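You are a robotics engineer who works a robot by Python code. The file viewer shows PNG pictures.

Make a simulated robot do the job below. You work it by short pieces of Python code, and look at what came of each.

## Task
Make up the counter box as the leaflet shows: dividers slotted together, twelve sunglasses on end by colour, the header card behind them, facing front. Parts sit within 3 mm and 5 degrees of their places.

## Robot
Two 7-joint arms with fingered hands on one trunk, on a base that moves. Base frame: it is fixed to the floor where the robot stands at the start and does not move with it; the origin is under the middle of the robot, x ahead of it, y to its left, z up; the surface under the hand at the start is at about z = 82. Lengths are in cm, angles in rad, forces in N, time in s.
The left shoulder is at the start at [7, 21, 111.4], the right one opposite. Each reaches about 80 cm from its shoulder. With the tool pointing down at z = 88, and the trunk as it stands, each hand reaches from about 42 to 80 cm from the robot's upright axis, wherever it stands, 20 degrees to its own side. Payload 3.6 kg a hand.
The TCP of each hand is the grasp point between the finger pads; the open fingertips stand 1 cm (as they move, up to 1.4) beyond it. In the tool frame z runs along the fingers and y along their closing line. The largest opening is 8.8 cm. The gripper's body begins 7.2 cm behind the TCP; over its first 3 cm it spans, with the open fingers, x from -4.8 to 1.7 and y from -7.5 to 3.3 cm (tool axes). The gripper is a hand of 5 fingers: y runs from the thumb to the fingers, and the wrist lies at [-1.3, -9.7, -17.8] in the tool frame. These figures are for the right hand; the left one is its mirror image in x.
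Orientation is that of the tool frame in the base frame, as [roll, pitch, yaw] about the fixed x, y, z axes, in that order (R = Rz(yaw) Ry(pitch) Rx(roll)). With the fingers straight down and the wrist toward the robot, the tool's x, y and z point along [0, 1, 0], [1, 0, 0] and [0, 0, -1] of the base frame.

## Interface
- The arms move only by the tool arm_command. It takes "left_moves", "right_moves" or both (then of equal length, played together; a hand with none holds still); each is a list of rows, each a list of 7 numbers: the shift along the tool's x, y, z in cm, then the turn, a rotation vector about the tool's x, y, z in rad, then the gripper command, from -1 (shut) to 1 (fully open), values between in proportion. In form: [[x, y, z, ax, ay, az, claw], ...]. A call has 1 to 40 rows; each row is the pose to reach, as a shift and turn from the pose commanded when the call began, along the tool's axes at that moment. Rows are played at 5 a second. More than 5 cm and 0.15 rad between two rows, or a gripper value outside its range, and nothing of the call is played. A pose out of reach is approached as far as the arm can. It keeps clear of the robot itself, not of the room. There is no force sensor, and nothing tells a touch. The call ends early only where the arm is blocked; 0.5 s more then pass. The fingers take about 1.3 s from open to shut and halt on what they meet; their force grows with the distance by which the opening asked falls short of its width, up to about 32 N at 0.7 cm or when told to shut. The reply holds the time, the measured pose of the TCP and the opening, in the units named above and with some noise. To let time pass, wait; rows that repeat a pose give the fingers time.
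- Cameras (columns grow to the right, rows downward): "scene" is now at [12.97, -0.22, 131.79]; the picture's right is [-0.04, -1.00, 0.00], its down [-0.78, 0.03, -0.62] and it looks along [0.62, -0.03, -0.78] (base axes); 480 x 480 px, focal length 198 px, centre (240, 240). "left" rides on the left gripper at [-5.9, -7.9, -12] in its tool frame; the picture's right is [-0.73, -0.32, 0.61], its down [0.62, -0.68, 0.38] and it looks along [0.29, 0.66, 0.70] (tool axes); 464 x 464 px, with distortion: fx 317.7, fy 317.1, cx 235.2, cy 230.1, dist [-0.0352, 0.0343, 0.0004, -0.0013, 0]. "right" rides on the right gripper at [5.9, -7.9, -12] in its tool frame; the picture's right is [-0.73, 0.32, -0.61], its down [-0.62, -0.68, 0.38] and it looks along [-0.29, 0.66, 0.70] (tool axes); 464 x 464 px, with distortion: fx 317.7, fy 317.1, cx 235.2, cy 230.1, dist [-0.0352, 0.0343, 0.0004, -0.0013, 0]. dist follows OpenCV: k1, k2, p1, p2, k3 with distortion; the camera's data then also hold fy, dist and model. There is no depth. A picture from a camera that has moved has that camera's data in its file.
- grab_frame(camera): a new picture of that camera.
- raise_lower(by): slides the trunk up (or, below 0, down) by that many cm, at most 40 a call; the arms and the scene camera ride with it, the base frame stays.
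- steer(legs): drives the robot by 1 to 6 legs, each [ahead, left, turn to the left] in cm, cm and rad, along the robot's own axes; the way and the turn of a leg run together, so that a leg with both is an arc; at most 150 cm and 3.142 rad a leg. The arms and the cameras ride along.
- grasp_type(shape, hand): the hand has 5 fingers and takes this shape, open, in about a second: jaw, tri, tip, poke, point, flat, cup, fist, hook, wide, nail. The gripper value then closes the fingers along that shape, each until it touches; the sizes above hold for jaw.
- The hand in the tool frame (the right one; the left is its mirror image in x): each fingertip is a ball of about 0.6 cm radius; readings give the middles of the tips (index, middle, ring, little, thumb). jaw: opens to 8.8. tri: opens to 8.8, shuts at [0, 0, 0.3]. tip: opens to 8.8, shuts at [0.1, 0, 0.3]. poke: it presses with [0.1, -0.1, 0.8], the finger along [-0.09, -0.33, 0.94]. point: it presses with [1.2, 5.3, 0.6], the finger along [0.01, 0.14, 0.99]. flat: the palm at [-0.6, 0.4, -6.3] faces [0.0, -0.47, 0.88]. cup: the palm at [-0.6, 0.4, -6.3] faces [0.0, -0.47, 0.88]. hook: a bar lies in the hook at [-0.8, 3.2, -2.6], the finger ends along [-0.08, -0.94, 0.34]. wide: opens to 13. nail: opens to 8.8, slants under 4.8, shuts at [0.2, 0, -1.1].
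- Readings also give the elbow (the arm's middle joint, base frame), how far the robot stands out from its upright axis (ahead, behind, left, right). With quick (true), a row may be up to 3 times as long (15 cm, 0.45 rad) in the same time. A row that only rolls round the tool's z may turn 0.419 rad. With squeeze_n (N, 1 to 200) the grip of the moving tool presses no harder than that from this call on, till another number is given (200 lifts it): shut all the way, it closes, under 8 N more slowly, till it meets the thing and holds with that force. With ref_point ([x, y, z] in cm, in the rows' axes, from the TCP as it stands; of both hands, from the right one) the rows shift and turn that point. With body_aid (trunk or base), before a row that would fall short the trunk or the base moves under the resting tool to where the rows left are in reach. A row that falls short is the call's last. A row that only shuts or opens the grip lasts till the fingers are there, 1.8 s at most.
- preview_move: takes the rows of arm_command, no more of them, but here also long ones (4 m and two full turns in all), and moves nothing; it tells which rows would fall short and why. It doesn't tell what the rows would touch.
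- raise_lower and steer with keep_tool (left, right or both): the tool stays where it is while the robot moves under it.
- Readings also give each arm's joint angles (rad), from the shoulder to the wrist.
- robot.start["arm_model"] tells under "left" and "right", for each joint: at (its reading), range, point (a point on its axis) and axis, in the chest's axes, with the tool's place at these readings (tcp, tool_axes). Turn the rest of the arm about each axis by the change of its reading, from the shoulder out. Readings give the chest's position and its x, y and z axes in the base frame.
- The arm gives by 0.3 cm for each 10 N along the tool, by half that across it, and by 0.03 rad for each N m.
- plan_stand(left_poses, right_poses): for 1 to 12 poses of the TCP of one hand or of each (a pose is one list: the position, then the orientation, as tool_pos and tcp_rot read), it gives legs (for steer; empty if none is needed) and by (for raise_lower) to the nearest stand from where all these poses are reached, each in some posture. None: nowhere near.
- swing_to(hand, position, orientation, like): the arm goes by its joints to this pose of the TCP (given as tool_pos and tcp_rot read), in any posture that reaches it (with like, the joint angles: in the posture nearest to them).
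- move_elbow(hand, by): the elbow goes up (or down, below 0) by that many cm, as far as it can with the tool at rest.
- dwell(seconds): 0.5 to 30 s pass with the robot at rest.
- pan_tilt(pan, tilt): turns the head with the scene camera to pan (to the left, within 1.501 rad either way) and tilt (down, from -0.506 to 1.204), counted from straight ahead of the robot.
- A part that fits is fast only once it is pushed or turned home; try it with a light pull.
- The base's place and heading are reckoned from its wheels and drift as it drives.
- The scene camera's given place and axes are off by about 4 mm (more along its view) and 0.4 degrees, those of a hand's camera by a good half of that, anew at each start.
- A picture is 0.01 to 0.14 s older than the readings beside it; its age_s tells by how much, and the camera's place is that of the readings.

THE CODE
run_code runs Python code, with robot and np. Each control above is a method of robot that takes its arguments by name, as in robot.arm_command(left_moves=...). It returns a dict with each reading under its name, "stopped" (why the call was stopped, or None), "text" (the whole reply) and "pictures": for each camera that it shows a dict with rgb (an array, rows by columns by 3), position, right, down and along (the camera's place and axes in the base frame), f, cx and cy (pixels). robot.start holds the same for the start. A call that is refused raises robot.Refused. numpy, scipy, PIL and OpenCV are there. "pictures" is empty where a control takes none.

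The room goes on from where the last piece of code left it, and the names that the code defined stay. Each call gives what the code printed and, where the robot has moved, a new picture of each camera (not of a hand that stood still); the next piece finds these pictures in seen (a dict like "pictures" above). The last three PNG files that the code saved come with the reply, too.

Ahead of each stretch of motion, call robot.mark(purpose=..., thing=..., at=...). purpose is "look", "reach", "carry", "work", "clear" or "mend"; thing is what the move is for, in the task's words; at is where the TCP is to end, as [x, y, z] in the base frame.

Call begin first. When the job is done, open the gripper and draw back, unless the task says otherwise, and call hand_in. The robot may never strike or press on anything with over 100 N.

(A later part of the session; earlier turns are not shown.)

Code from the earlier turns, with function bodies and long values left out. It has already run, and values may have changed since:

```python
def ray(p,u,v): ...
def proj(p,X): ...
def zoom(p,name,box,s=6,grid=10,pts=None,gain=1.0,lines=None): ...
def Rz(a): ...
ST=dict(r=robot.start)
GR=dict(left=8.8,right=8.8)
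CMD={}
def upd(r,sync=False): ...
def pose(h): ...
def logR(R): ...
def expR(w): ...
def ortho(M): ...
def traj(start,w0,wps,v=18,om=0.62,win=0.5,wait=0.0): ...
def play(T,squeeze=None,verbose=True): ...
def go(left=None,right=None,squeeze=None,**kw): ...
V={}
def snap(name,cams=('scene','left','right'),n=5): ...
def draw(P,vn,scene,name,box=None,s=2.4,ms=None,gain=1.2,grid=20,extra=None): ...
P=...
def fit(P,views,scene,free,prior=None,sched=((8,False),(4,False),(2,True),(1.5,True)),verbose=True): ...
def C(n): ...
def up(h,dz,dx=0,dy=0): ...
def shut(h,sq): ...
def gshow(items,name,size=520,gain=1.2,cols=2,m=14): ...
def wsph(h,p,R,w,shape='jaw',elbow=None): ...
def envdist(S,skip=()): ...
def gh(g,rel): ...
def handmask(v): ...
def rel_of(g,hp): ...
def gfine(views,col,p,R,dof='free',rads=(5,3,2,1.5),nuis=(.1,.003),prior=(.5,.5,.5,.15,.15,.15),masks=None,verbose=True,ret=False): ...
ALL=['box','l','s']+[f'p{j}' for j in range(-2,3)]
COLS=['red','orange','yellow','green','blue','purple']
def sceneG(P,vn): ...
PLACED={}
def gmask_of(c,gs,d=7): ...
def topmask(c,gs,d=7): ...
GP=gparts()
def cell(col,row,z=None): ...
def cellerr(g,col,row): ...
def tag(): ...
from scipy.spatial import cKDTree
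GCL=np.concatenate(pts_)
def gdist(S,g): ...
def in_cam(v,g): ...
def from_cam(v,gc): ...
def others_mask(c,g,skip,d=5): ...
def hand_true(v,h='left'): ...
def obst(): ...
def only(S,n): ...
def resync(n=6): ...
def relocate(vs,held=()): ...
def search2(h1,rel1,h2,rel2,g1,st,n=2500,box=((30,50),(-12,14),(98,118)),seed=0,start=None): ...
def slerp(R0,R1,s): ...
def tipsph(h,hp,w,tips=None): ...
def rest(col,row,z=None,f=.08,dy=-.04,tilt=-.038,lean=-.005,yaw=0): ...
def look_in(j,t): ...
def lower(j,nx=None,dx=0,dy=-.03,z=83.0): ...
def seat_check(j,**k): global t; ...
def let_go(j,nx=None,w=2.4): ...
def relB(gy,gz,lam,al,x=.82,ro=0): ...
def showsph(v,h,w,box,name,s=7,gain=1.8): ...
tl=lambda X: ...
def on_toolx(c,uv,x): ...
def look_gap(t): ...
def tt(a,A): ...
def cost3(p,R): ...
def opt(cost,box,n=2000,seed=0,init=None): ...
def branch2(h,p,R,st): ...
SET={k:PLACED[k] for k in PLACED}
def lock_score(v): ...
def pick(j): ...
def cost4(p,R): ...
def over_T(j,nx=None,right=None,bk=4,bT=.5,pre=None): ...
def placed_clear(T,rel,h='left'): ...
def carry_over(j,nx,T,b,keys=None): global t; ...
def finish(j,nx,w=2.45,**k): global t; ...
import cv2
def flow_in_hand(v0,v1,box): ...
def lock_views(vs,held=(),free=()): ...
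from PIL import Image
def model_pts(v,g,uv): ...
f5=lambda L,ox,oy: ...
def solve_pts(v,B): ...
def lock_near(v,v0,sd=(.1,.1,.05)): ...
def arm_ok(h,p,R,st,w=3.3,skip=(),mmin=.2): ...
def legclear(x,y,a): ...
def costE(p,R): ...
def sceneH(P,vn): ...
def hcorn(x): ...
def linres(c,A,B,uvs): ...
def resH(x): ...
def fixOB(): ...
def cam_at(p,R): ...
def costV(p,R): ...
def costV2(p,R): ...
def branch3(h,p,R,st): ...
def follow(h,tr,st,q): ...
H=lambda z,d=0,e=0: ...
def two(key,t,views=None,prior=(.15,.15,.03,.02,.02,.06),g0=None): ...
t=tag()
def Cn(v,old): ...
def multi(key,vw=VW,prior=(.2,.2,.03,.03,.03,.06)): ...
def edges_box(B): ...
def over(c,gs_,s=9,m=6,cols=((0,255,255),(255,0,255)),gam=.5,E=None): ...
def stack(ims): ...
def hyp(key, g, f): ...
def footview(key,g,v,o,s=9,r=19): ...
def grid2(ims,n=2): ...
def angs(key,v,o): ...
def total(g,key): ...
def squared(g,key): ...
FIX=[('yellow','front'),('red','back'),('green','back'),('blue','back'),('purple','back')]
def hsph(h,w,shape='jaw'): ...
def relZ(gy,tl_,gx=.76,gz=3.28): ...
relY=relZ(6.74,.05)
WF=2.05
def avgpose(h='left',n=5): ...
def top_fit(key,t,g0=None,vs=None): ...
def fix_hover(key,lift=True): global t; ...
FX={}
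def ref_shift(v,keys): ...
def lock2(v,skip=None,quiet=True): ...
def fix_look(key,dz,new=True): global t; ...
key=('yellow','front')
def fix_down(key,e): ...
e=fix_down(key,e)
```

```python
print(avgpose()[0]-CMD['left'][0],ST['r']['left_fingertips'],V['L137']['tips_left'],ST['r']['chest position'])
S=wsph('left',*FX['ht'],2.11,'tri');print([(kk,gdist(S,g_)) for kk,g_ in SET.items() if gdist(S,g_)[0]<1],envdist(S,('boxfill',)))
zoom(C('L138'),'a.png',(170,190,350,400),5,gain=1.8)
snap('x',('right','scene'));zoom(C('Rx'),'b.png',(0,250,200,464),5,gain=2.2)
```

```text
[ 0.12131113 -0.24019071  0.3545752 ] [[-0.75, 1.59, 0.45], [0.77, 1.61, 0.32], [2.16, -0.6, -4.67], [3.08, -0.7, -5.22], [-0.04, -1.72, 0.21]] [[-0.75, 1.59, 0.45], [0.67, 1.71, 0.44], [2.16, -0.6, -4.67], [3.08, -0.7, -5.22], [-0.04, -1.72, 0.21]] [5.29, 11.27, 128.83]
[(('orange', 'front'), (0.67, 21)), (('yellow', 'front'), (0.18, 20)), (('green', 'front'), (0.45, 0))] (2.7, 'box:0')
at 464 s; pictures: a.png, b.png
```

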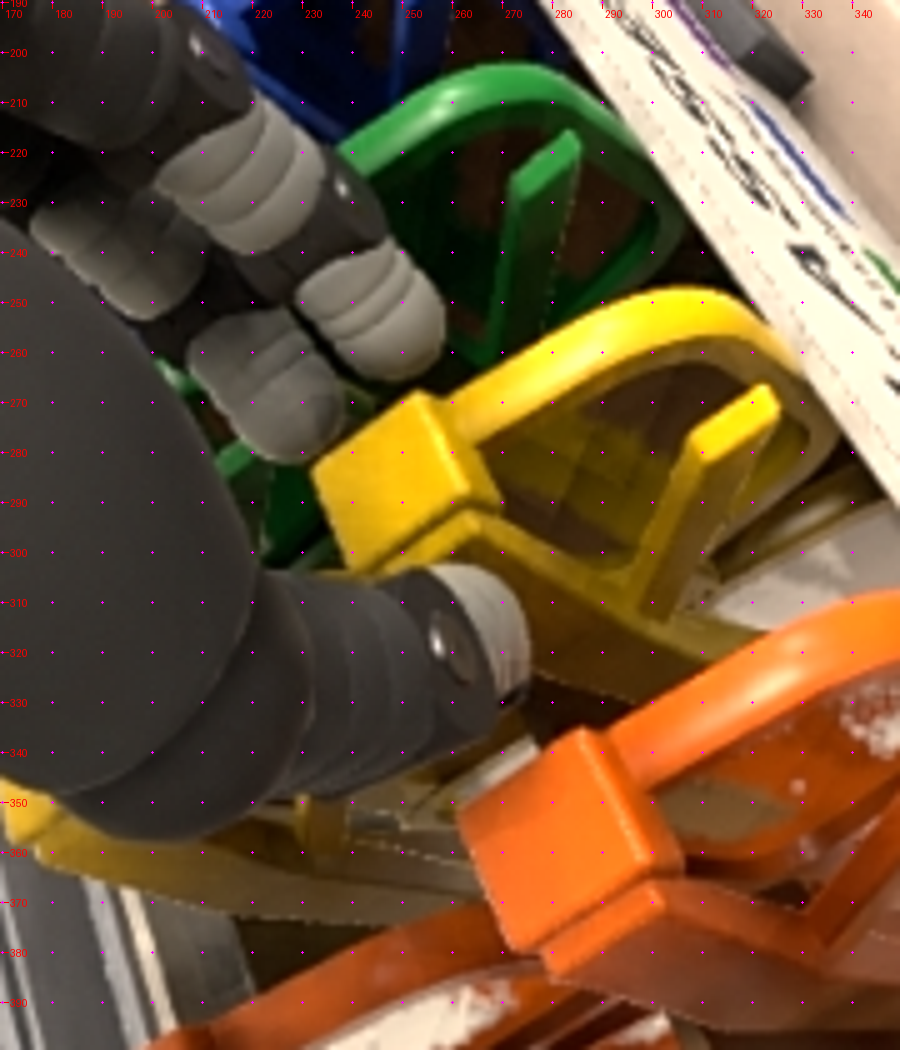

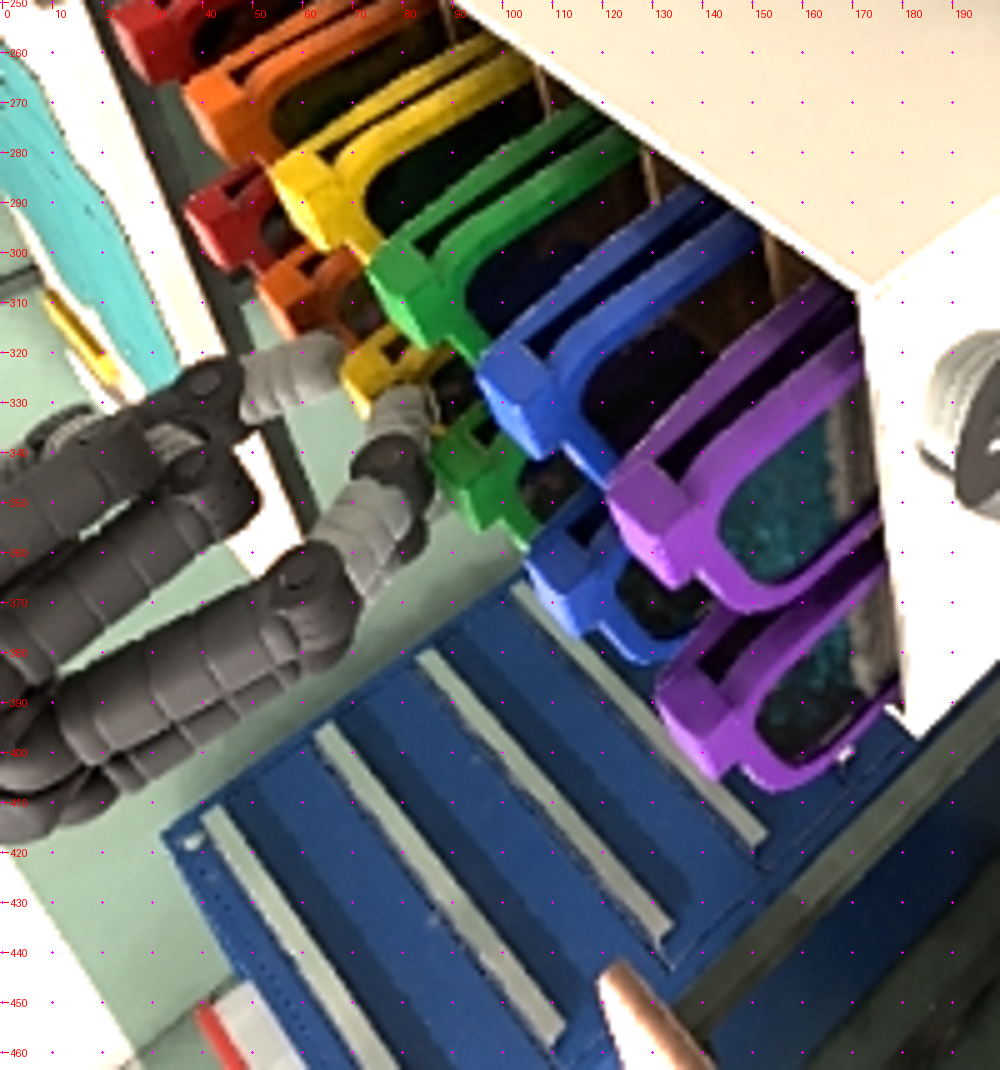

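```python
P_=[(93,348),(110,370),(55,308),(42,293),(80,308),(135,392),(174,308)]
print(flow_in_hand('R132','Rx',P_))
a=[]
for v in('R132','Rx'):
    x=C(v)['rgb'][295:385,40:130].astype(float);a.append(cv2.resize(np.clip((x/255)**.55*330,0,255).astype(np.uint8),None,fx=8,fy=8,interpolation=cv2.INTER_CUBIC))
c=C('R132');S=wsph('left',*FX['ht'],2.11,'tri');b=a[1].copy()
for s in S[[0,1,2,5,6,7,20,21,22]]:
    d=s[:3]-c['position'];d/=np.linalg.norm(d);e1=np.cross(d,[0,0,1.]);e1/=np.linalg.norm(e1);e2=np.cross(d,e1);a_=np.linspace(0,2*np.pi,40)
    q=proj(c,s[:3]+s[3]*(np.cos(a_)[:,None]*e1+np.sin(a_)[:,None]*e2));cv2.polylines(b,[((q-[40,295]+.5)*8).astype(np.int32)],False,(0,255,255),1)
Image.fromarray(np.hstack([a[0],b])).save('a.png')
```

```text
[(np.float64(0.5), np.float64(0.0), 0.62), (np.float64(0.25), np.float64(0.25), 0.99), (np.float64(-0.25), np.float64(0.0), 0.89), (np.float64(0.0), np.float64(0.0), 0.99), (np.float64(0.25), np.float64(0.0), 0.95), (np.float64(0.75), np.float64(1.5), 0.97), (np.float64(0.0), np.float64(0.0), 0.98)]
at 464 s; pictures: a.png
```

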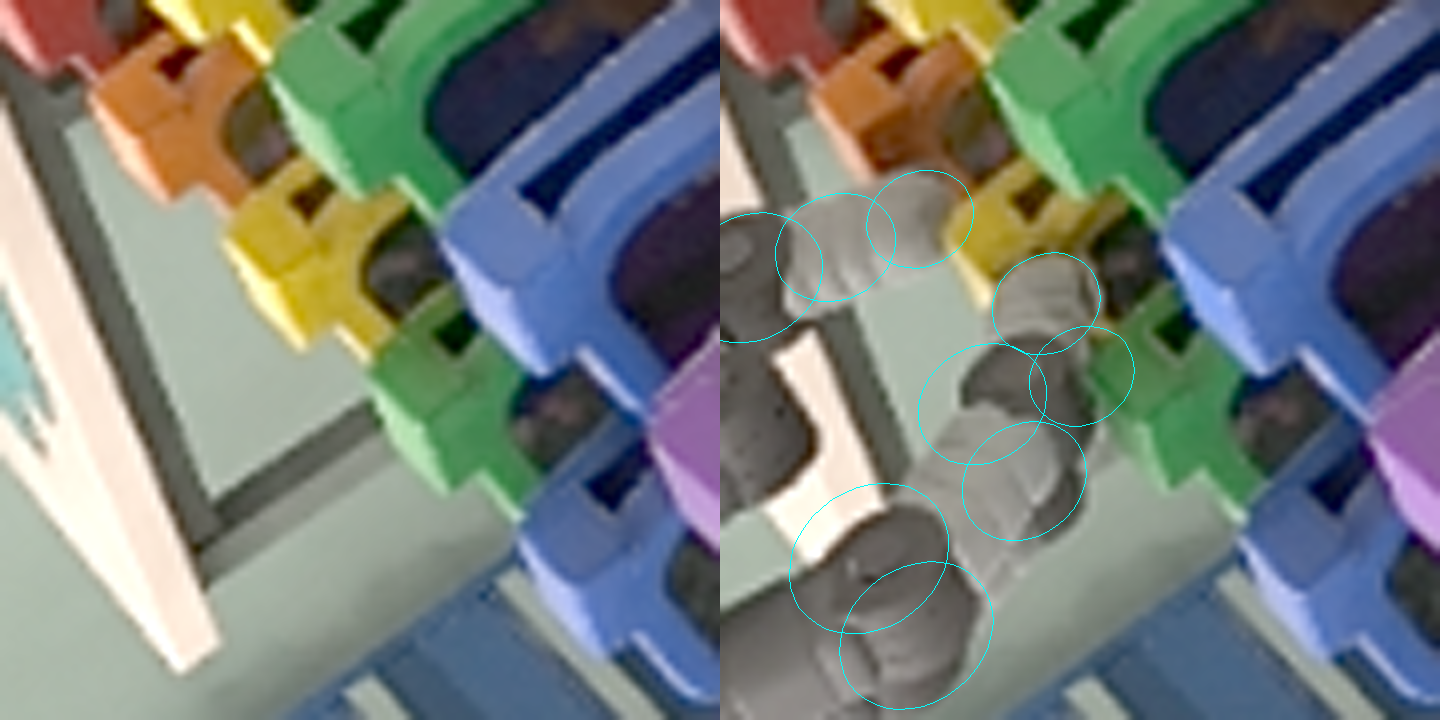

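```python
c=C('L138');ht=FX['ht']
def on_tx(u,v,x):
    r=ray(c,u,v);r=r[1] if isinstance(r,tuple) else r;o=ht[1].T@(c['position']-ht[0]);d=ht[1].T@r;s=(x-o[0])/d[0];return (o+s*d).round(2)
print('tool x of camera',(ht[1].T@(c['position']-ht[0])).round(2))
for nm,u,v in(('tip centre',246,253),('DIP cap',238,227),('PIP cap',209,199),('DIP centre',233,234)): print(nm,[on_tx(u,v,x).tolist() for x in(-.7,-1.25)])
print('other tip',on_tx(225,269,.7),on_tx(207,248,.7))
cr=C('R132')
def on_tx2(u,v,x):
    r=ray(cr,u,v);r=r[1] if isinstance(r,tuple) else r;o=ht[1].T@(cr['position']-ht[0]);d=ht[1].T@r;s=(x-o[0])/d[0];return (o+s*d).round(2)
for nm,u,v in(('tip',80.5,333),('DIP',77.5,343),('PIP',60,366)): print(nm,on_tx2(u,v,.75))
g=SET['green','front'];print([(ht[1].T@(g[0]+g[1]@p_-ht[0])).round(2).tolist() for p_ in([1.31,6.94,2.7],[1.31,6.94,4.1],[1.59,6.74,2.74],[1.59,6.74,3.95])])
g=FX['g'];print([(ht[1].T@(g[0]+g[1]@p_-ht[0])).round(2).tolist() for p_ in([0,6.94,2.7],[0,6.94,4.1],[1.31,6.94,2.7],[1.59,6.74,3.3])])
```

```text
tool x of camera [ -5.67  -8.12 -11.92]
tip centre [[-0.7, 1.63, 0.24], [-1.25, 0.55, -1.1]]
DIP cap [[-0.7, 3.97, 0.85], [-1.25, 2.63, -0.56]]
PIP cap [[-0.7, 5.06, -1.23], [-1.25, 3.6, -2.41]]
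DIP centre [[-0.7, 2.78, -0.25], [-1.25, 1.57, -1.54]]
other tip [0.7  1.57 0.1 ] [ 0.7   2.63 -0.89]
tip [0.75 1.68 0.27]
DIP [ 0.75  2.5  -0.54]
PIP [ 0.75  3.44 -2.8 ]
[[-0.51, 2.89, 0.07], [0.89, 2.9, 0.14], [-0.48, 2.62, 0.28], [0.73, 2.63, 0.34]]
[[-0.71, 0.67, 0.14], [0.69, 0.71, 0.14], [-0.68, -0.64, 0.23], [-0.07, -0.89, 0.45]]
at 464 s; pictures: none, as the robot has not moved
```

```python
def fingers(w):
    a=w/2-1.055;L=[]
    for x in(-.7,.72):
        for s in np.linspace(0,1,5): L.append((x,1.62+a*(1-.15*s)+.95*s,.38-.85*s,.6+.06*s))
        L.append((x,3+a*.8,-1.6,.72))
    T_=np.array([[0,-1.72-a,.22,.61],[0,-2.22-a*.87,-.65,.66],[0,-2.66-a*.75,-1.55,.8]])
    L+=list(np.linspace(T_[0],T_[1],4))+list(np.linspace(T_[1],T_[2],4)[1:]);return np.array(L)
def boxpts(B,n=14):
    u=np.linspace(0,1,n);I=np.array(np.meshgrid(u,u,u)).reshape(3,-1).T;I=I[((I==0)|(I==1)).any(1)]
    return B[0]+I[:,2:3]*(B[1]-B[0])+I[:,1:2]*(B[2]-B[0])+I[:,0:1]*(B[4]-B[0])
TOPP=np.r_[boxpts(GP['ends'][0]),boxpts(GP['back'][0],24),GCL[GCL[:,1]>4]];TT=cKDTree(TOPP)
def fclear(hp,w,g):
    L=fingers(w);X=(L[:,:3]@hp[1].T+hp[0]-g[0])@g[1];d=TT.query(X)[0]-L[:,3];return round(float(d[:12].min()),2),round(float(d[12:].min()),2)
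print('now',fclear(FX['ht'],2.11,SET['green','front']),fclear(FX['ht'],2.11,FX['g']),fclear(FX['ht'],2.11,SET['orange','front']))
def nb(k,d): 
    i=COLS.index(k[0])+d;return SET.get((COLS[i],k[1])) if 0<=i<6 else None
BEST={}
for k in FIX:
    g=FX['g'] if k==FIX[0] else SET[k];gs_=squared(g,k);best=None
    for w in((2.11,) if k==FIX[0] else (1.9,2.0,2.1,2.3)):
      for tl_ in np.arange(-.2,.15,.03):
        for gx in np.arange(.6,1.05,.04):
            gy=min(6.94-.3+.38+1.5*tl_,6.74-.15+.22-1.6*tl_)
            rel=relZ(gy,tl_,gx,3.33);hp=gh(gs_,rel);own=fclear(hp,w,g)
            l=fclear(hp,w,nb(k,-1))[1] if nb(k,-1) is not None else 1;r=fclear(hp,w,nb(k,1))[0] if nb(k,1) is not None else 1
            sc=min(l,r,min(own)+.05,.3)-.3*abs(tl_+.02)-.05*abs(gx-.8)
            if best is None or sc>best[0]: best=(round(sc,2),w,round(tl_,2),round(gx,2),round(gy,2),own,l,r)
    BEST[k]=best;print(k,best)
```

```text
now (-0.01, 3.7) (0.3, 0.26) (4.0, 0.54)
('yellow', 'front') (np.float64(0.1), 2.11, np.float64(-0.08), np.float64(0.76), np.float64(6.9), (0.26, 0.22), 0.14, 0.12)
('red', 'back') (np.float64(0.19), 2.3, np.float64(-0.17), np.float64(0.96), np.float64(6.76), (0.19, 0.41), 1, 0.26)
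('green', 'back') (np.float64(0.1), 1.9, np.float64(-0.05), np.float64(0.72), np.float64(6.89), (0.19, 0.09), 0.11, 0.12)
('blue', 'back') (np.float64(0.17), 1.9, np.float64(-0.05), np.float64(0.8), np.float64(6.89), (0.13, 0.16), 0.18, 0.22)
('purple', 'back') (np.float64(0.25), 2.3, np.float64(0.1), np.float64(0.68), np.float64(6.65), (0.37, 0.27), 0.29, 1)
at 464 s; pictures: none, as the robot has not moved
```

```python
key=('yellow','front');relY=relZ(6.88,-.08,.78,3.33)
want=gh(squared(FX['g'],key),relY);p1=want[0]-[.13,-.2,-.04];print((p1-CMD['left'][0]).round(2))
go(left=[dict(p=p1+[0,0,.35],R=want[1],v=3,om=.35),dict(p=p1,R=want[1],v=2)],win=.2)
e=fix_look(key,0)
print(ST['r']['left_fingertips'],fclear(FX['ht'],2.11,nb(key,1)),fclear(FX['ht'],2.11,FX['g']),fclear(FX['ht'],2.11,nb(key,-1)),rel_of(FX['g'],FX['ht'])[0].round(2))
```

```text
[0.01 0.02 0.13]
left at [34.51 23.32 96.37] err [ 0.02 -0.2   0.05] [0.001 0.001 0.003] w 2.16 q [1.29, 0.55, -1.78, 2.03, 1.61, -0.73, -0.77]
L139 [ 0.13 -0.28  0.  ] [0. 0. 0.] refs ['ob', 'pf'] [[-0.02, -0.09], [-0.05, 0.15]] 35
('yellow', 'front') foot [ 0.5  -0.34 -0.01] mid [-0.05 -0.19 -0.03] turn [-1.2 -4.6 -1. ] deg
to go [-0.05  0.3  -0.09] true-cmd [ 0.15 -0.48  0.06] turn [-0.001 -0.    -0.002]
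[[-0.75, 1.59, 0.45], [0.77, 1.61, 0.32], [2.16, -0.6, -4.67], [3.08, -0.7, -5.22], [-0.04, -1.72, 0.21]] (-0.01, 3.42) (0.54, -0.04) (4.23, 0.4) [0.48 6.96 3.39]
at 465 s; pictures: scene, left, a.png
```

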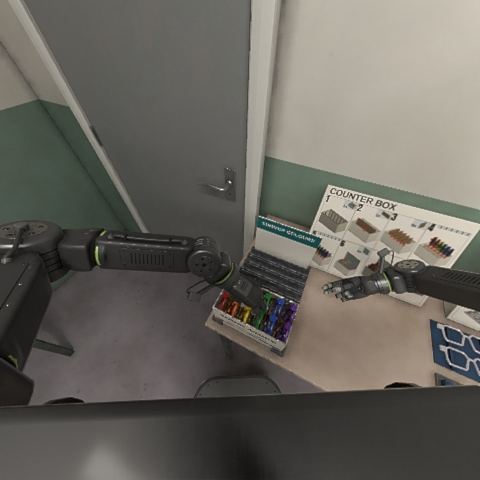

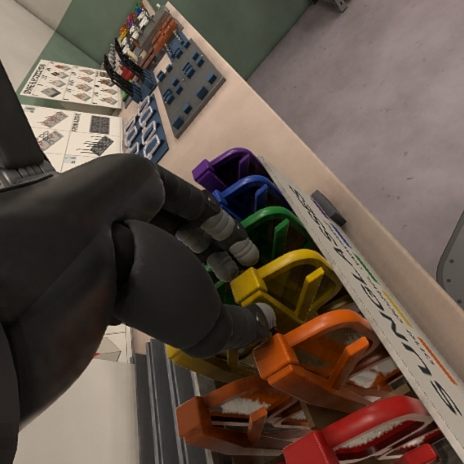

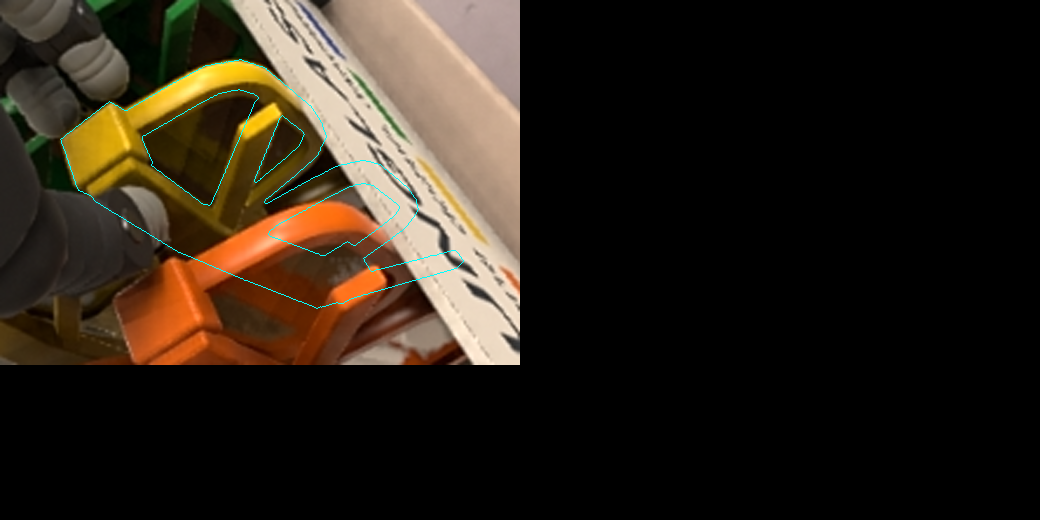

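```python
def rview(hp,w,box=(40,295),s=8,n=90):
    snap('x',('right',));x=C('Rx')['rgb'][box[1]:box[1]+n,box[0]:box[0]+n].astype(float);b=cv2.resize(np.clip((x/255)**.55*330,0,255).astype(np.uint8),None,fx=s,fy=s,interpolation=cv2.INTER_CUBIC);a=b.copy();c=C('R132')
    L=fingers(w)[[6,10,12,15]]
    for s_ in np.c_[L[:,:3]@hp[1].T+hp[0],L[:,3]]:
        d=s_[:3]-c['position'];d/=np.linalg.norm(d);e1=np.cross(d,[0,0,1.]);e1/=np.linalg.norm(e1);e2=np.cross(d,e1);a_=np.linspace(0,2*np.pi,40)
        q=proj(c,s_[:3]+s_[3]*(np.cos(a_)[:,None]*e1+np.sin(a_)[:,None]*e2));cv2.polylines(b,[((q-box+.5)*s).astype(np.int32)],False,(0,255,255),1)
    return np.hstack([a,b])
Image.fromarray(rview(FX['ht'],2.11)).save('a.png')
print(flow_in_hand('R132','Rx',P_));print(avgpose()[0],FX['ht'][0])
c=C('R132');p=FX['ht'][0];print([(proj(c,(p+d)[None])-proj(c,p[None])).round(1) for d in np.eye(3)*.3])
```

```text
[(np.float64(0.25), np.float64(0.0), 0.65), (np.float64(0.25), np.float64(0.25), 0.99), (np.float64(-0.25), np.float64(-0.25), 0.81), (np.float64(0.0), np.float64(-0.25), 0.99), (np.float64(0.25), np.float64(0.0), 0.95), (np.float64(0.75), np.float64(1.25), 0.97), (np.float64(0.0), np.float64(0.0), 0.98)]
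[34.51 23.32 96.37] [34.63659787 23.03982886 96.37409215]
[array([[-0.7, -2. ]]), array([[-1.5, -1.5]]), array([[-2.9,  1.8]])]
at 465 s; pictures: a.png
```

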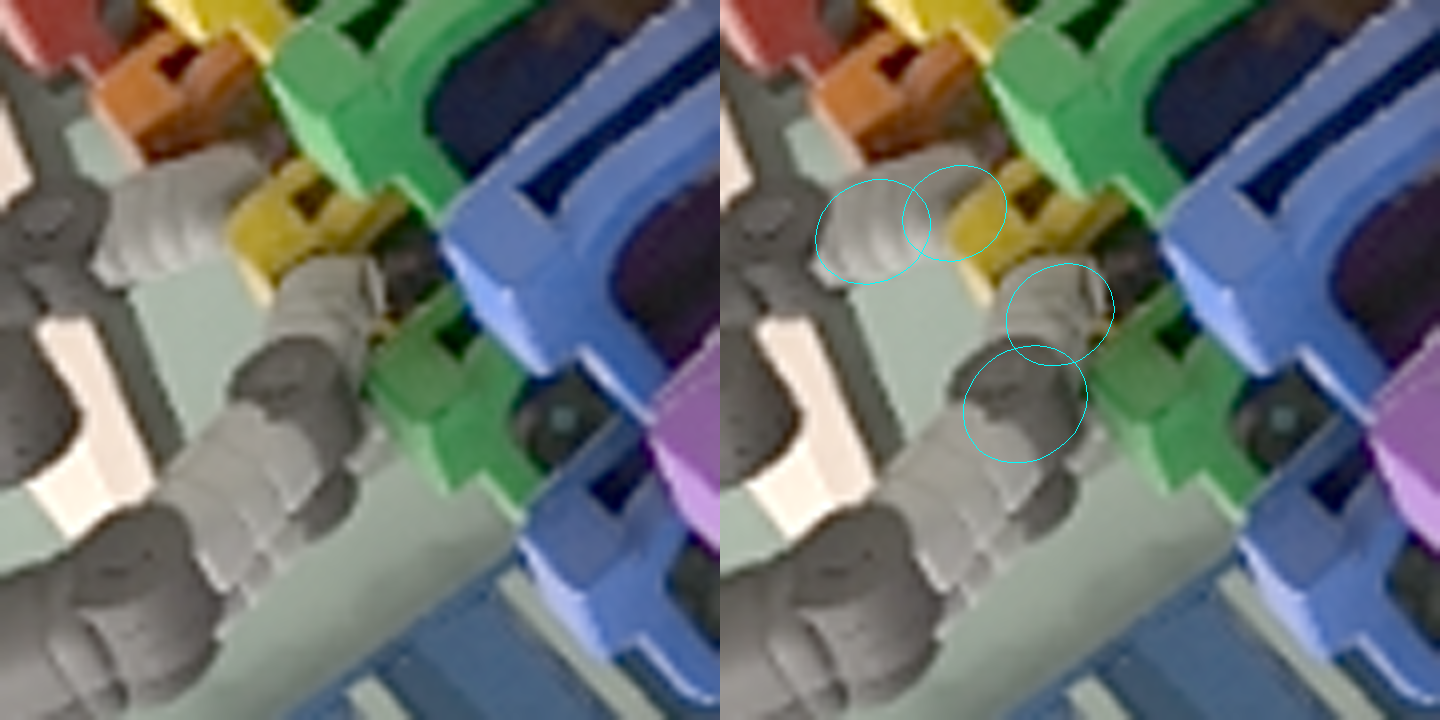

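```python
go(left=[dict(p=up('left',-.14),R=CMD['left'][1],v=2)],win=.1)
shut('left',5);print(ST['r']['left_fingertips'])
t=tag();snap(t,('left',));lock2('L'+t,key);g=top_fit(key,t,squared(FX['g'],key));print(cellerr(g,*key));ht=hand_true('L'+t);print(rel_of(g,ht)[0].round(2),(ht[0]-CMD['left'][0]).round(2))
gshow([('L'+t,*g)],'b.png',m=25,gain=1.5);Image.fromarray(rview(pose('left'),1.4)).save('a.png');print(flow_in_hand('R132','Rx',P_))
```

```text
left at [34.53 23.39 96.24] err [ 0.04 -0.13  0.06] [-0.001 -0.     0.001] w 2.16 q [1.28, 0.55, -1.79, 2.03, 1.6, -0.72, -0.77]
left at [34.57 23.41 96.25] err [ 0.08 -0.11  0.07] [-0.002 -0.     0.002] w 1.36 q [1.28, 0.55, -1.78, 2.03, 1.61, -0.72, -0.78]
[[-0.77, 1.09, 0.25], [0.82, 1.17, 0.26], [2.09, -0.62, -4.88], [2.96, -0.73, -5.42], [-0.01, -1.34, 0.12]]
L140 [ 0.    0.06 -0.01] [-0.001 -0.    -0.   ] refs ['of', 'ob', 'pf'] [[0.01, 0.0], [0.01, 0.02], [-0.06, 0.1]] 16
foot [ 0.47 -0.05 -0.01] mid [-0.09 -0.03 -0.03] turn [-0.2 -4.6 -0.3] deg
[0.86 6.84 3.34] [ 0.09 -0.05  0.07]
[(np.float64(0.0), np.float64(0.75), 0.61), (np.float64(0.25), np.float64(0.25), 0.99), (np.float64(-0.25), np.float64(0.0), 0.87), (np.float64(0.0), np.float64(0.0), 0.99), (np.float64(0.25), np.float64(0.0), 0.95), (np.float64(0.75), np.float64(1.5), 0.96), (np.float64(0.0), np.float64(0.0), 0.99)]
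at 467 s; pictures: scene, left, b.png, a.png
```

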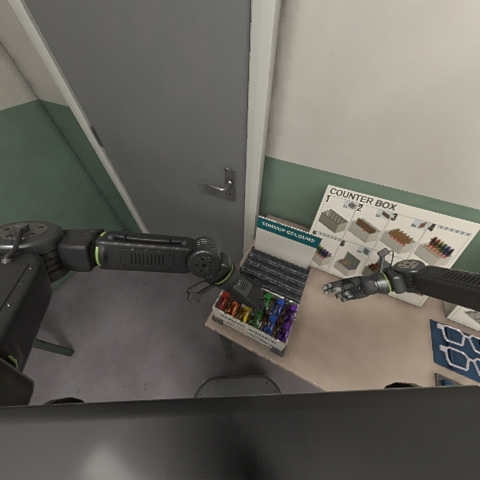

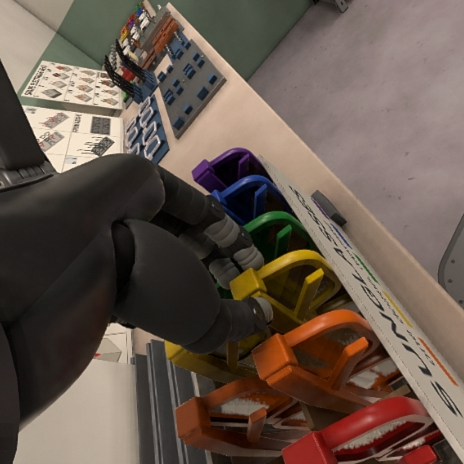

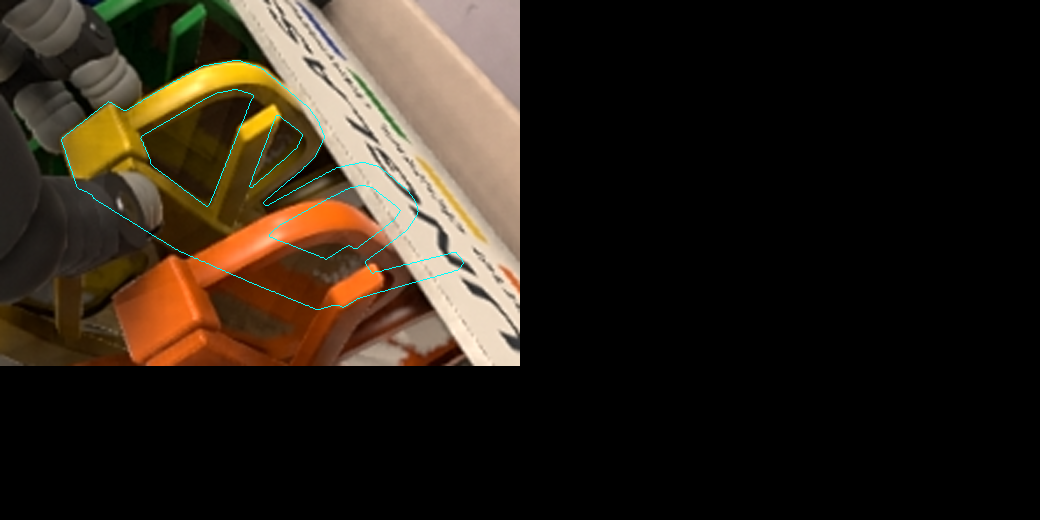

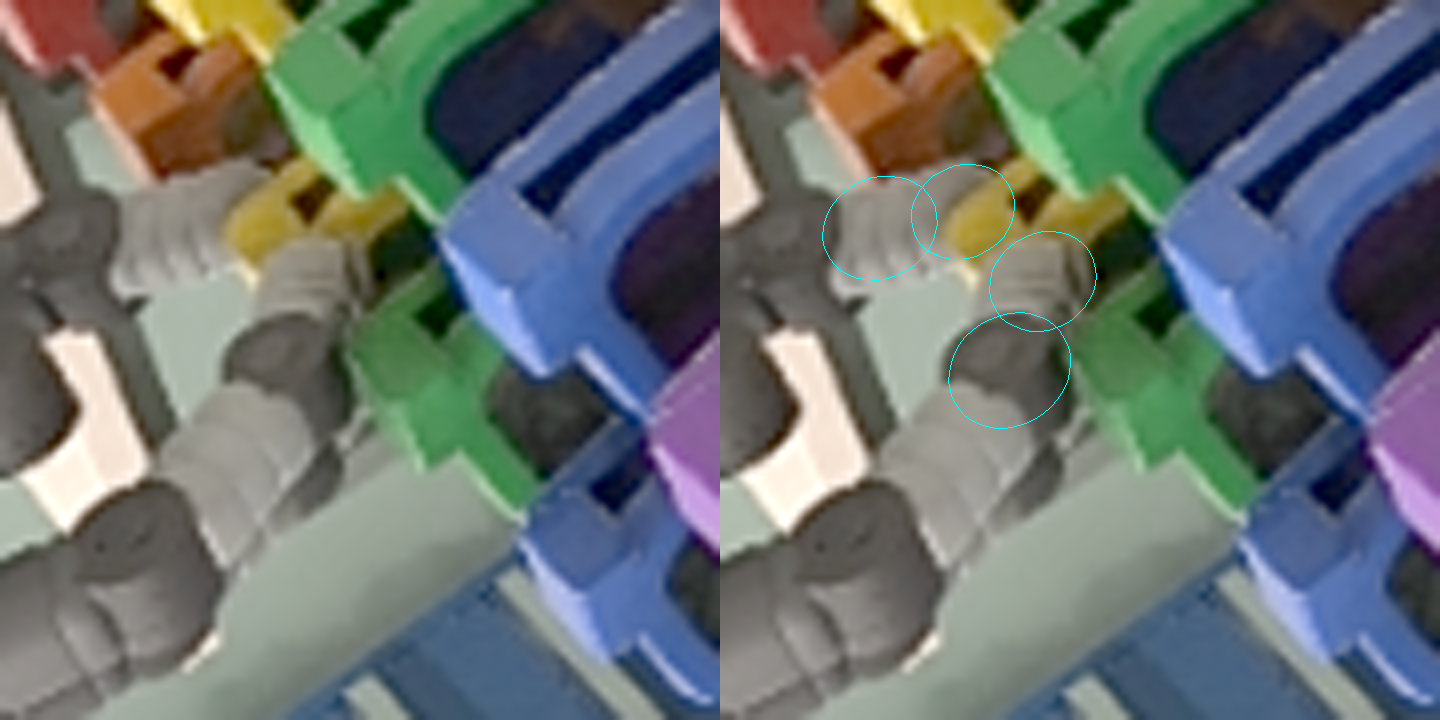

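```python
def reseat(key,g,ht,f,tilt,dy,lean,yaw=0,lift=.3,press=.05):
    rel=rel_of(g,ht);tg=rest(*key,P['zs'],f=f,dy=dy,tilt=tilt,lean=lean,yaw=yaw);ft=np.array([.7,-6.94,2.7])
    tg=(tg[0]+[0,0,(g[0]+g[1]@ft-tg[0]-tg[1]@ft)[2]],tg[1]);hp=gh(tg,rel)
    d=hp[0]-ht[0];Q=hp[1]@ht[1].T;p0,R0=CMD['left'];print('move',d.round(2),np.degrees(logR(Q)).round(1),cellerr(tg,*key))
    go(left=[dict(p=p0+[d[0]*.3,d[1]*.3,lift],R=R0,v=2.5),dict(p=p0+d+[0,0,lift],R=Q@R0,v=2.5,om=.15),dict(p=p0+d-[0,0,press],R=Q@R0,v=1.5)],win=.2);return tg
def hyp2(key,g,f,fy):
    g=hyp(key,g,f);top=g[0]+g[1]@[.7,6.94,3.3];c=cell(*key);F=np.array([1.2,-6.94,2.2]);y0=(Rz(P['bw']).T@(g[0]+g[1]@F-c[0]-c[1]@F))[1]
    R=expR(Rz(P['bw'])@[(fy-y0)/13.9,0,0])@g[1];return top-R@[.7,6.94,3.3],R
gn=hyp2(key,g,.52,-.25);print(cellerr(gn,*key));v0='L'+t;gc=in_cam(v0,gn);z0=pose('left')[0][2]
tg=reseat(key,gn,ht,.15,-.028,-.06,-.012)
t=tag();snap(t,('left',));lock2('L'+t,key);g=from_cam('L'+t,gc);print(cellerr(g,*key),'dz',round(pose('left')[0][2]-z0,2))
print(flow_in_hand(v0,'L'+t,[(245,270),(255,290),(300,252),(320,272),(300,295)]))
Image.fromarray(rview(pose('left'),1.4)).save('a.png')
```

```text
foot [ 0.52 -0.25 -0.01] mid [-0.06 -0.13 -0.04] turn [-1.  -4.8 -0.3] deg
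move [0.4  0.12 0.01] [0.3 3.2 0.3] foot [ 0.15 -0.06  0.02] mid [-0.04  0.02  0.02] turn [-0.7 -1.6  0. ] deg
left at [34.85 23.56 96.15] err [-0.04 -0.08  0.01] [-0.001  0.001 -0.003] w 1.36 q [1.28, 0.52, -1.77, 1.98, 1.69, -0.77, -0.81]
L141 [ 0.01 -0.12  0.01] [ 0. -0.  0.] refs ['rf', 'of', 'ob', 'pf'] [[0.01, 0.01], [0.0, -0.0], [0.08, -0.06], [-0.01, 0.04]] 27
foot [ 0.16 -0.13 -0.05] mid [-0.03 -0.04 -0.05] turn [-0.7 -1.6 -0.3] deg dz -0.1
[(np.float64(-0.25), np.float64(-0.25), 0.97), (np.float64(-0.25), np.float64(-0.25), 0.99), (np.float64(-0.75), np.float64(0.0), 1.0), (np.float64(-0.5), np.float64(0.0), 0.98), (np.float64(-1.0), np.float64(0.75), 0.97)]
at 469 s; pictures: scene, left, a.png
```

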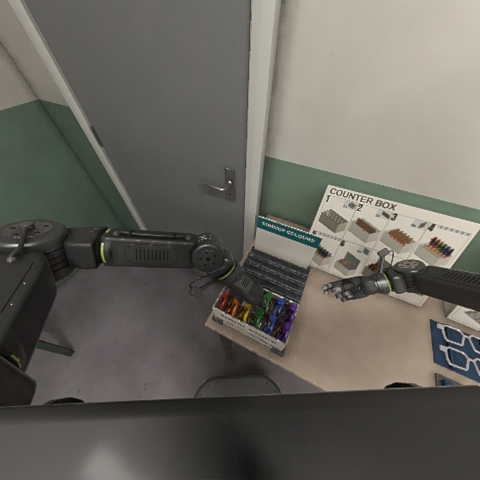

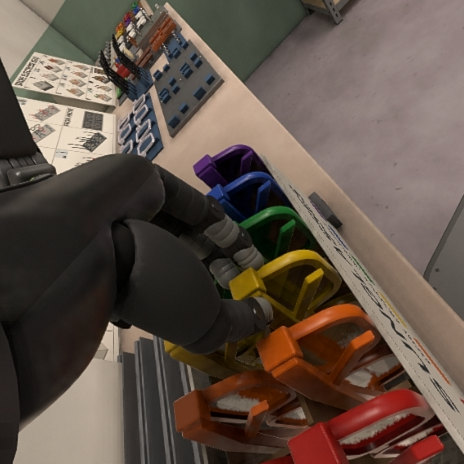

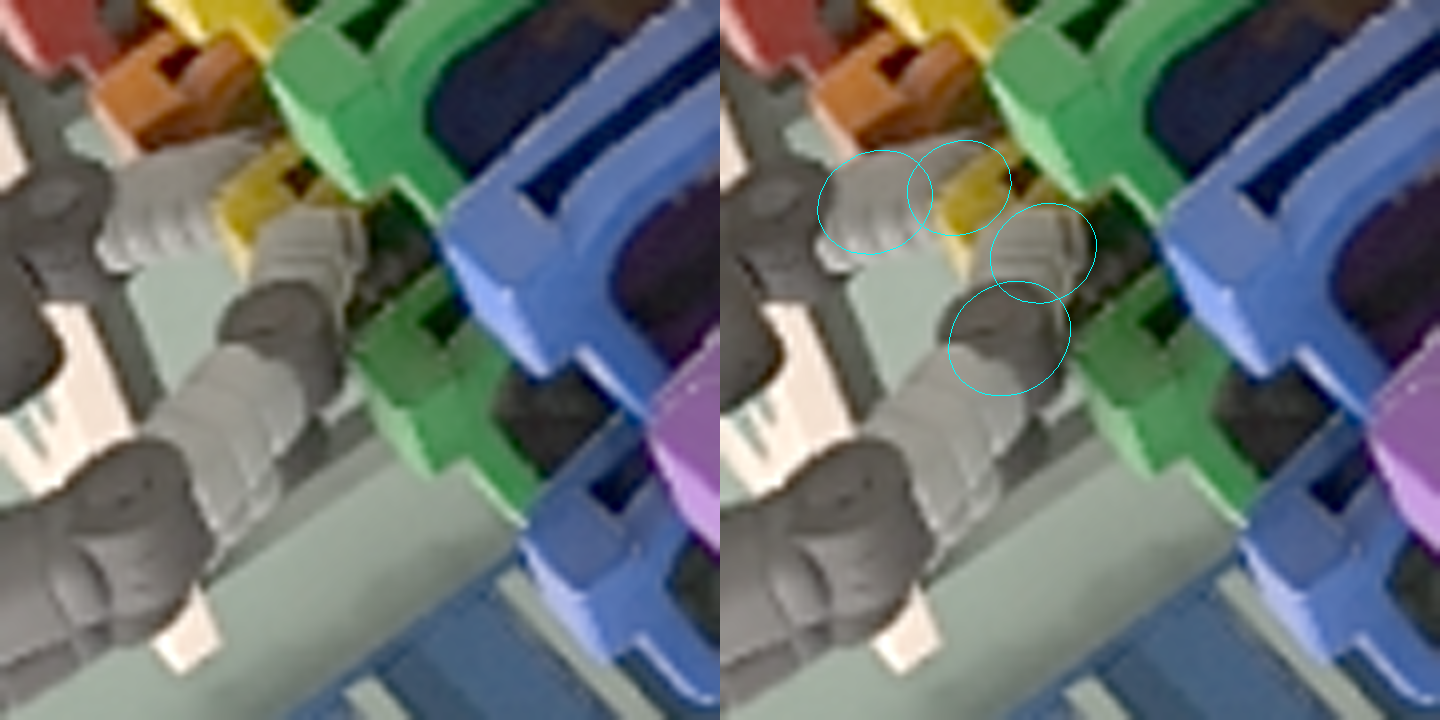

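```python
play({'left':[(*CMD['left'],1.95)]},squeeze=5)
t=tag();snap(t,('left','right'));lock2('L'+t,key)
for i in range(6): P[f'R{t}_{i}']=P[f'R132_{i}']
V['R'+t]['mask']=V['R132']['mask']
SET[key]=PLACED[key]=g=top_fit(key,t,hyp(key,g,.18),['L'+t]);print(cellerr(g,*key))
print(flow_in_hand('R132','R'+t,P_));Image.fromarray(rview(pose('left'),1.95)).save('a.png')
```

```text
left at [35.02 23.46 96.02] err [ 0.13 -0.18 -0.12] [-0.001  0.001 -0.003] w 1.92 q [1.28, 0.52, -1.77, 1.97, 1.69, -0.77, -0.81]
L142 [ 0.14 -0.05  0.02] [-0.    -0.001  0.   ] refs ['of', 'ob', 'pf'] [[0.05, -0.01], [0.14, -0.05], [-0.03, 0.08]] 43
foot [-0.07 -0.03 -0.04] mid [-0.27  0.03 -0.04] turn [-0.5 -1.7 -1.2] deg
[(np.float64(1.0), np.float64(1.25), 0.74), (np.float64(0.5), np.float64(0.5), 0.98), (np.float64(0.0), np.float64(-0.25), 0.61), (np.float64(0.0), np.float64(0.0), 0.99), (np.float64(0.0), np.float64(-0.25), 0.89), (np.float64(0.75), np.float64(1.5), 0.96), (np.float64(0.0), np.float64(0.0), 0.99)]
at 470 s; pictures: scene, left, a.png
```

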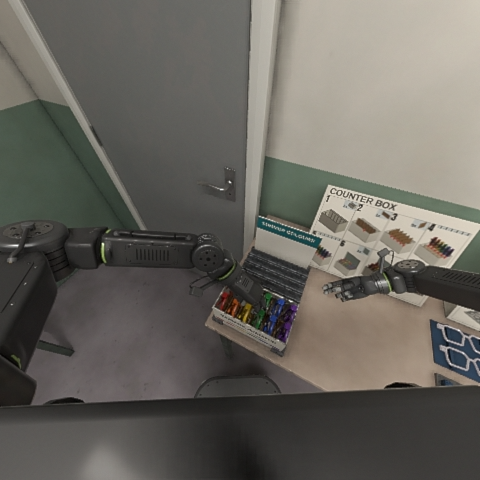

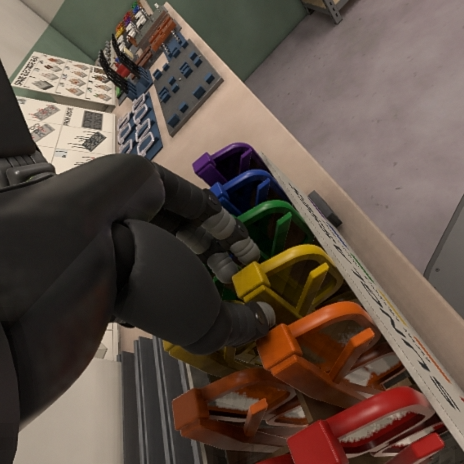

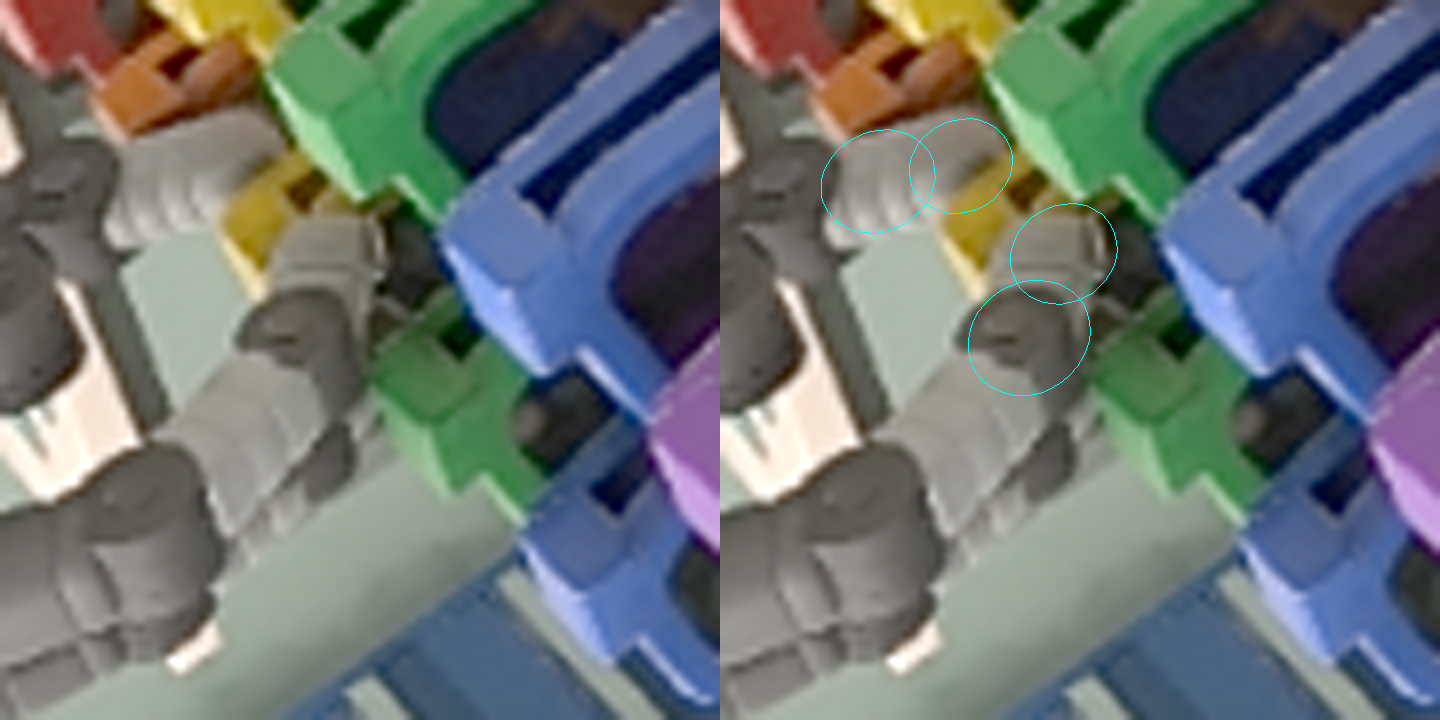

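```python
SET[key]=PLACED[key]=hyp(key,SET[key],.2)
key=('red','back');relY=relZ(6.8,-.12,.9,3.33);WF=2.25
hp=gh(squared(SET[key],key),relY);print(fclear(hp,WF,nb(key,1)),fclear(hp,WF,SET[key]))
def fix_hover(key,dy=.12):
    global t
    hp=gh(squared(SET[key],key),relY);R0=CMD['left'][1]
    w=[dict(p=up('left',1.2),R=R0,v=3.5),dict(p=up('left',2.6),R=R0,v=9),dict(p=hp[0]+[-.06,dy,2.6],R=hp[1],w=WF,v=14),dict(p=hp[0]+[-.06,dy,1.3],R=hp[1],v=6)]
    TL=traj(CMD['left'],GR['left'],w,win=.3)
    print('clear',min(min(min(fclear(x[:2],2.3,g_)) for g_ in SET.values()) for x in TL[3:]))
    robot.mark(purpose='mend',thing=key[0]+' sunglasses',at=hp[0].round(1).tolist())
    play({'left':TL});return fix_look(key,1.3)
e=fix_hover(key)
Image.fromarray(rview(FX['ht'],WF,(0,200))).save('b.png')
```

```text
(0.15, 3.84) (0.21, 0.37)
clear 0.62
left at [40.12 30.87 97.36] err [ 0.1   0.01 -0.14] [ 0.002 -0.002 -0.   ] w 2.02 q [1.25, 0.58, -1.62, 1.71, 1.97, -0.97, -1.19]
L143 [ 0.05 -0.05  0.01] [-0.    -0.    -0.001] refs ['rf', 'of', 'yf', 'gf'] [[0.0, 0.0], [0.01, -0.01], [-0.0, -0.02], [0.01, -0.07]] 102
('red', 'back') foot [-0.26 -0.12  0.02] mid [-0.34 -0.06  0.02] turn [-0.5 -0.7  0.9] deg
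to go [-0.07 -0.04  0.13] true-cmd [ 0.15 -0.04 -0.13] turn [-0.002  0.001 -0.   ]
at 473 s; pictures: scene, left, a.png, b.png
```

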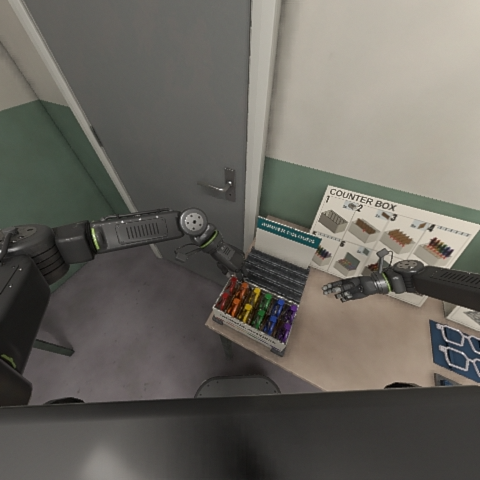

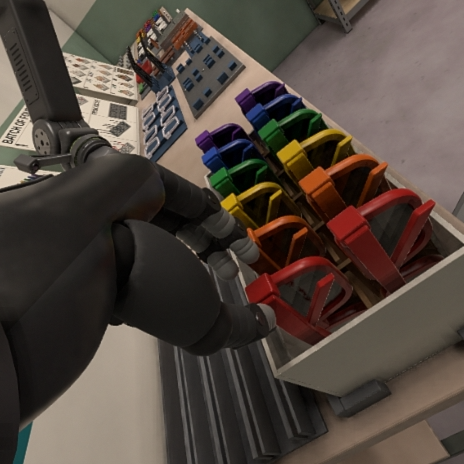

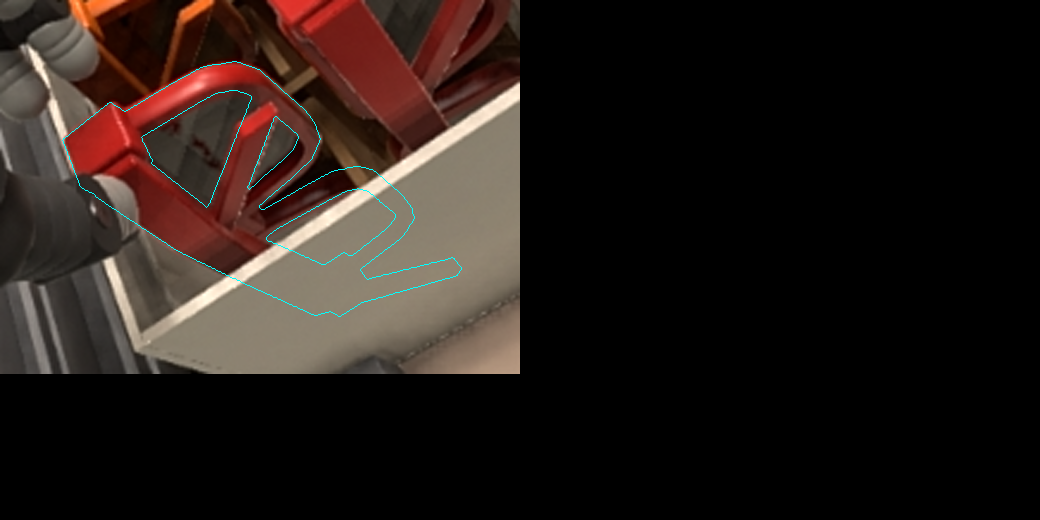

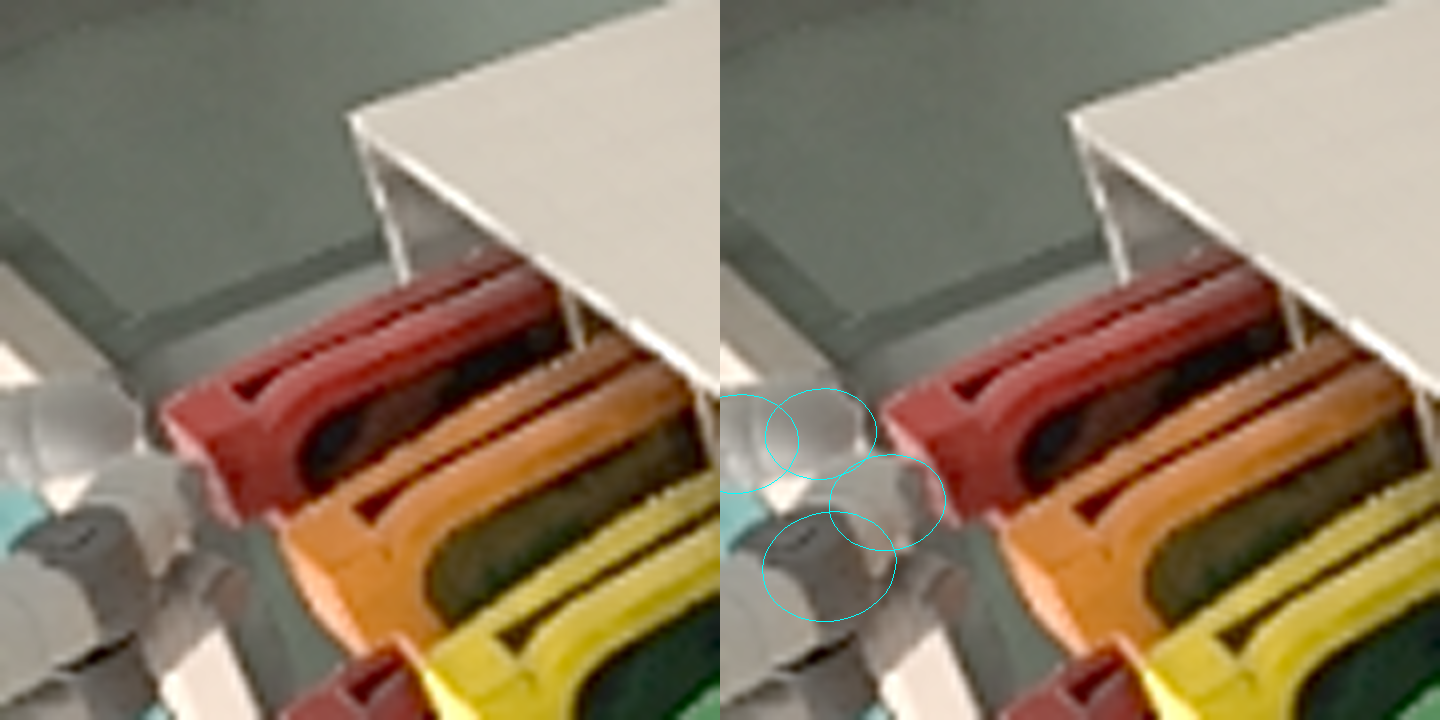

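```python
def fix_down(key,e,dz=1.3,kz=.3):
    p1=CMD['left'][0]+e*[.8,.7,0];R=CMD['left'][1]
    go(left=[dict(p=p1+[0,0,-.25],R=R,v=3),dict(p=p1+[0,0,-dz+kz*e[2]],R=R,v=3.5)],win=.2);e=fix_look(key,0);w=ST['r']['left_width']
    print(rel_of(FX['g'],FX['ht'])[0].round(2),[fclear(FX['ht'],w,g_) for g_ in(nb(key,-1),FX['g'],nb(key,1)) if g_ is not None],ST['r']['left_fingertips']);return e
e=fix_down(key,e)
Image.fromarray(rview(FX['ht'],2.05,(0,200))).save('b.png')
```

```text
left at [40.12 30.7  96.27] err [ 0.16 -0.13  0.03] [ 0.002 -0.002 -0.   ] w 2.02 q [1.23, 0.57, -1.63, 1.7, 1.96, -0.96, -1.2]
L144 [ 0.1  -0.    0.03] [ 0.001 -0.001 -0.   ] refs ['rf', 'of', 'yf', 'gf'] [[0.01, -0.03], [0.0, -0.07], [-0.02, -0.12], [0.02, -0.19]] 41
('red', 'back') foot [-0.21 -0.09  0.03] mid [-0.29 -0.02  0.02] turn [-0.5 -0.7  1.3] deg
to go [-0.07  0.13 -0.11] true-cmd [ 0.26 -0.14  0.08] turn [-0.001  0.001  0.   ]
[0.76 6.91 3.39] [(0.23, 0.15), (0.26, 3.7)] [[-0.79, 1.72, 0.42], [0.87, 1.7, 0.43], [2.12, -0.59, -4.53], [2.98, -0.65, -5.14], [-0.02, -1.78, 0.3]]
at 474 s; pictures: scene, left, a.png, b.png
```

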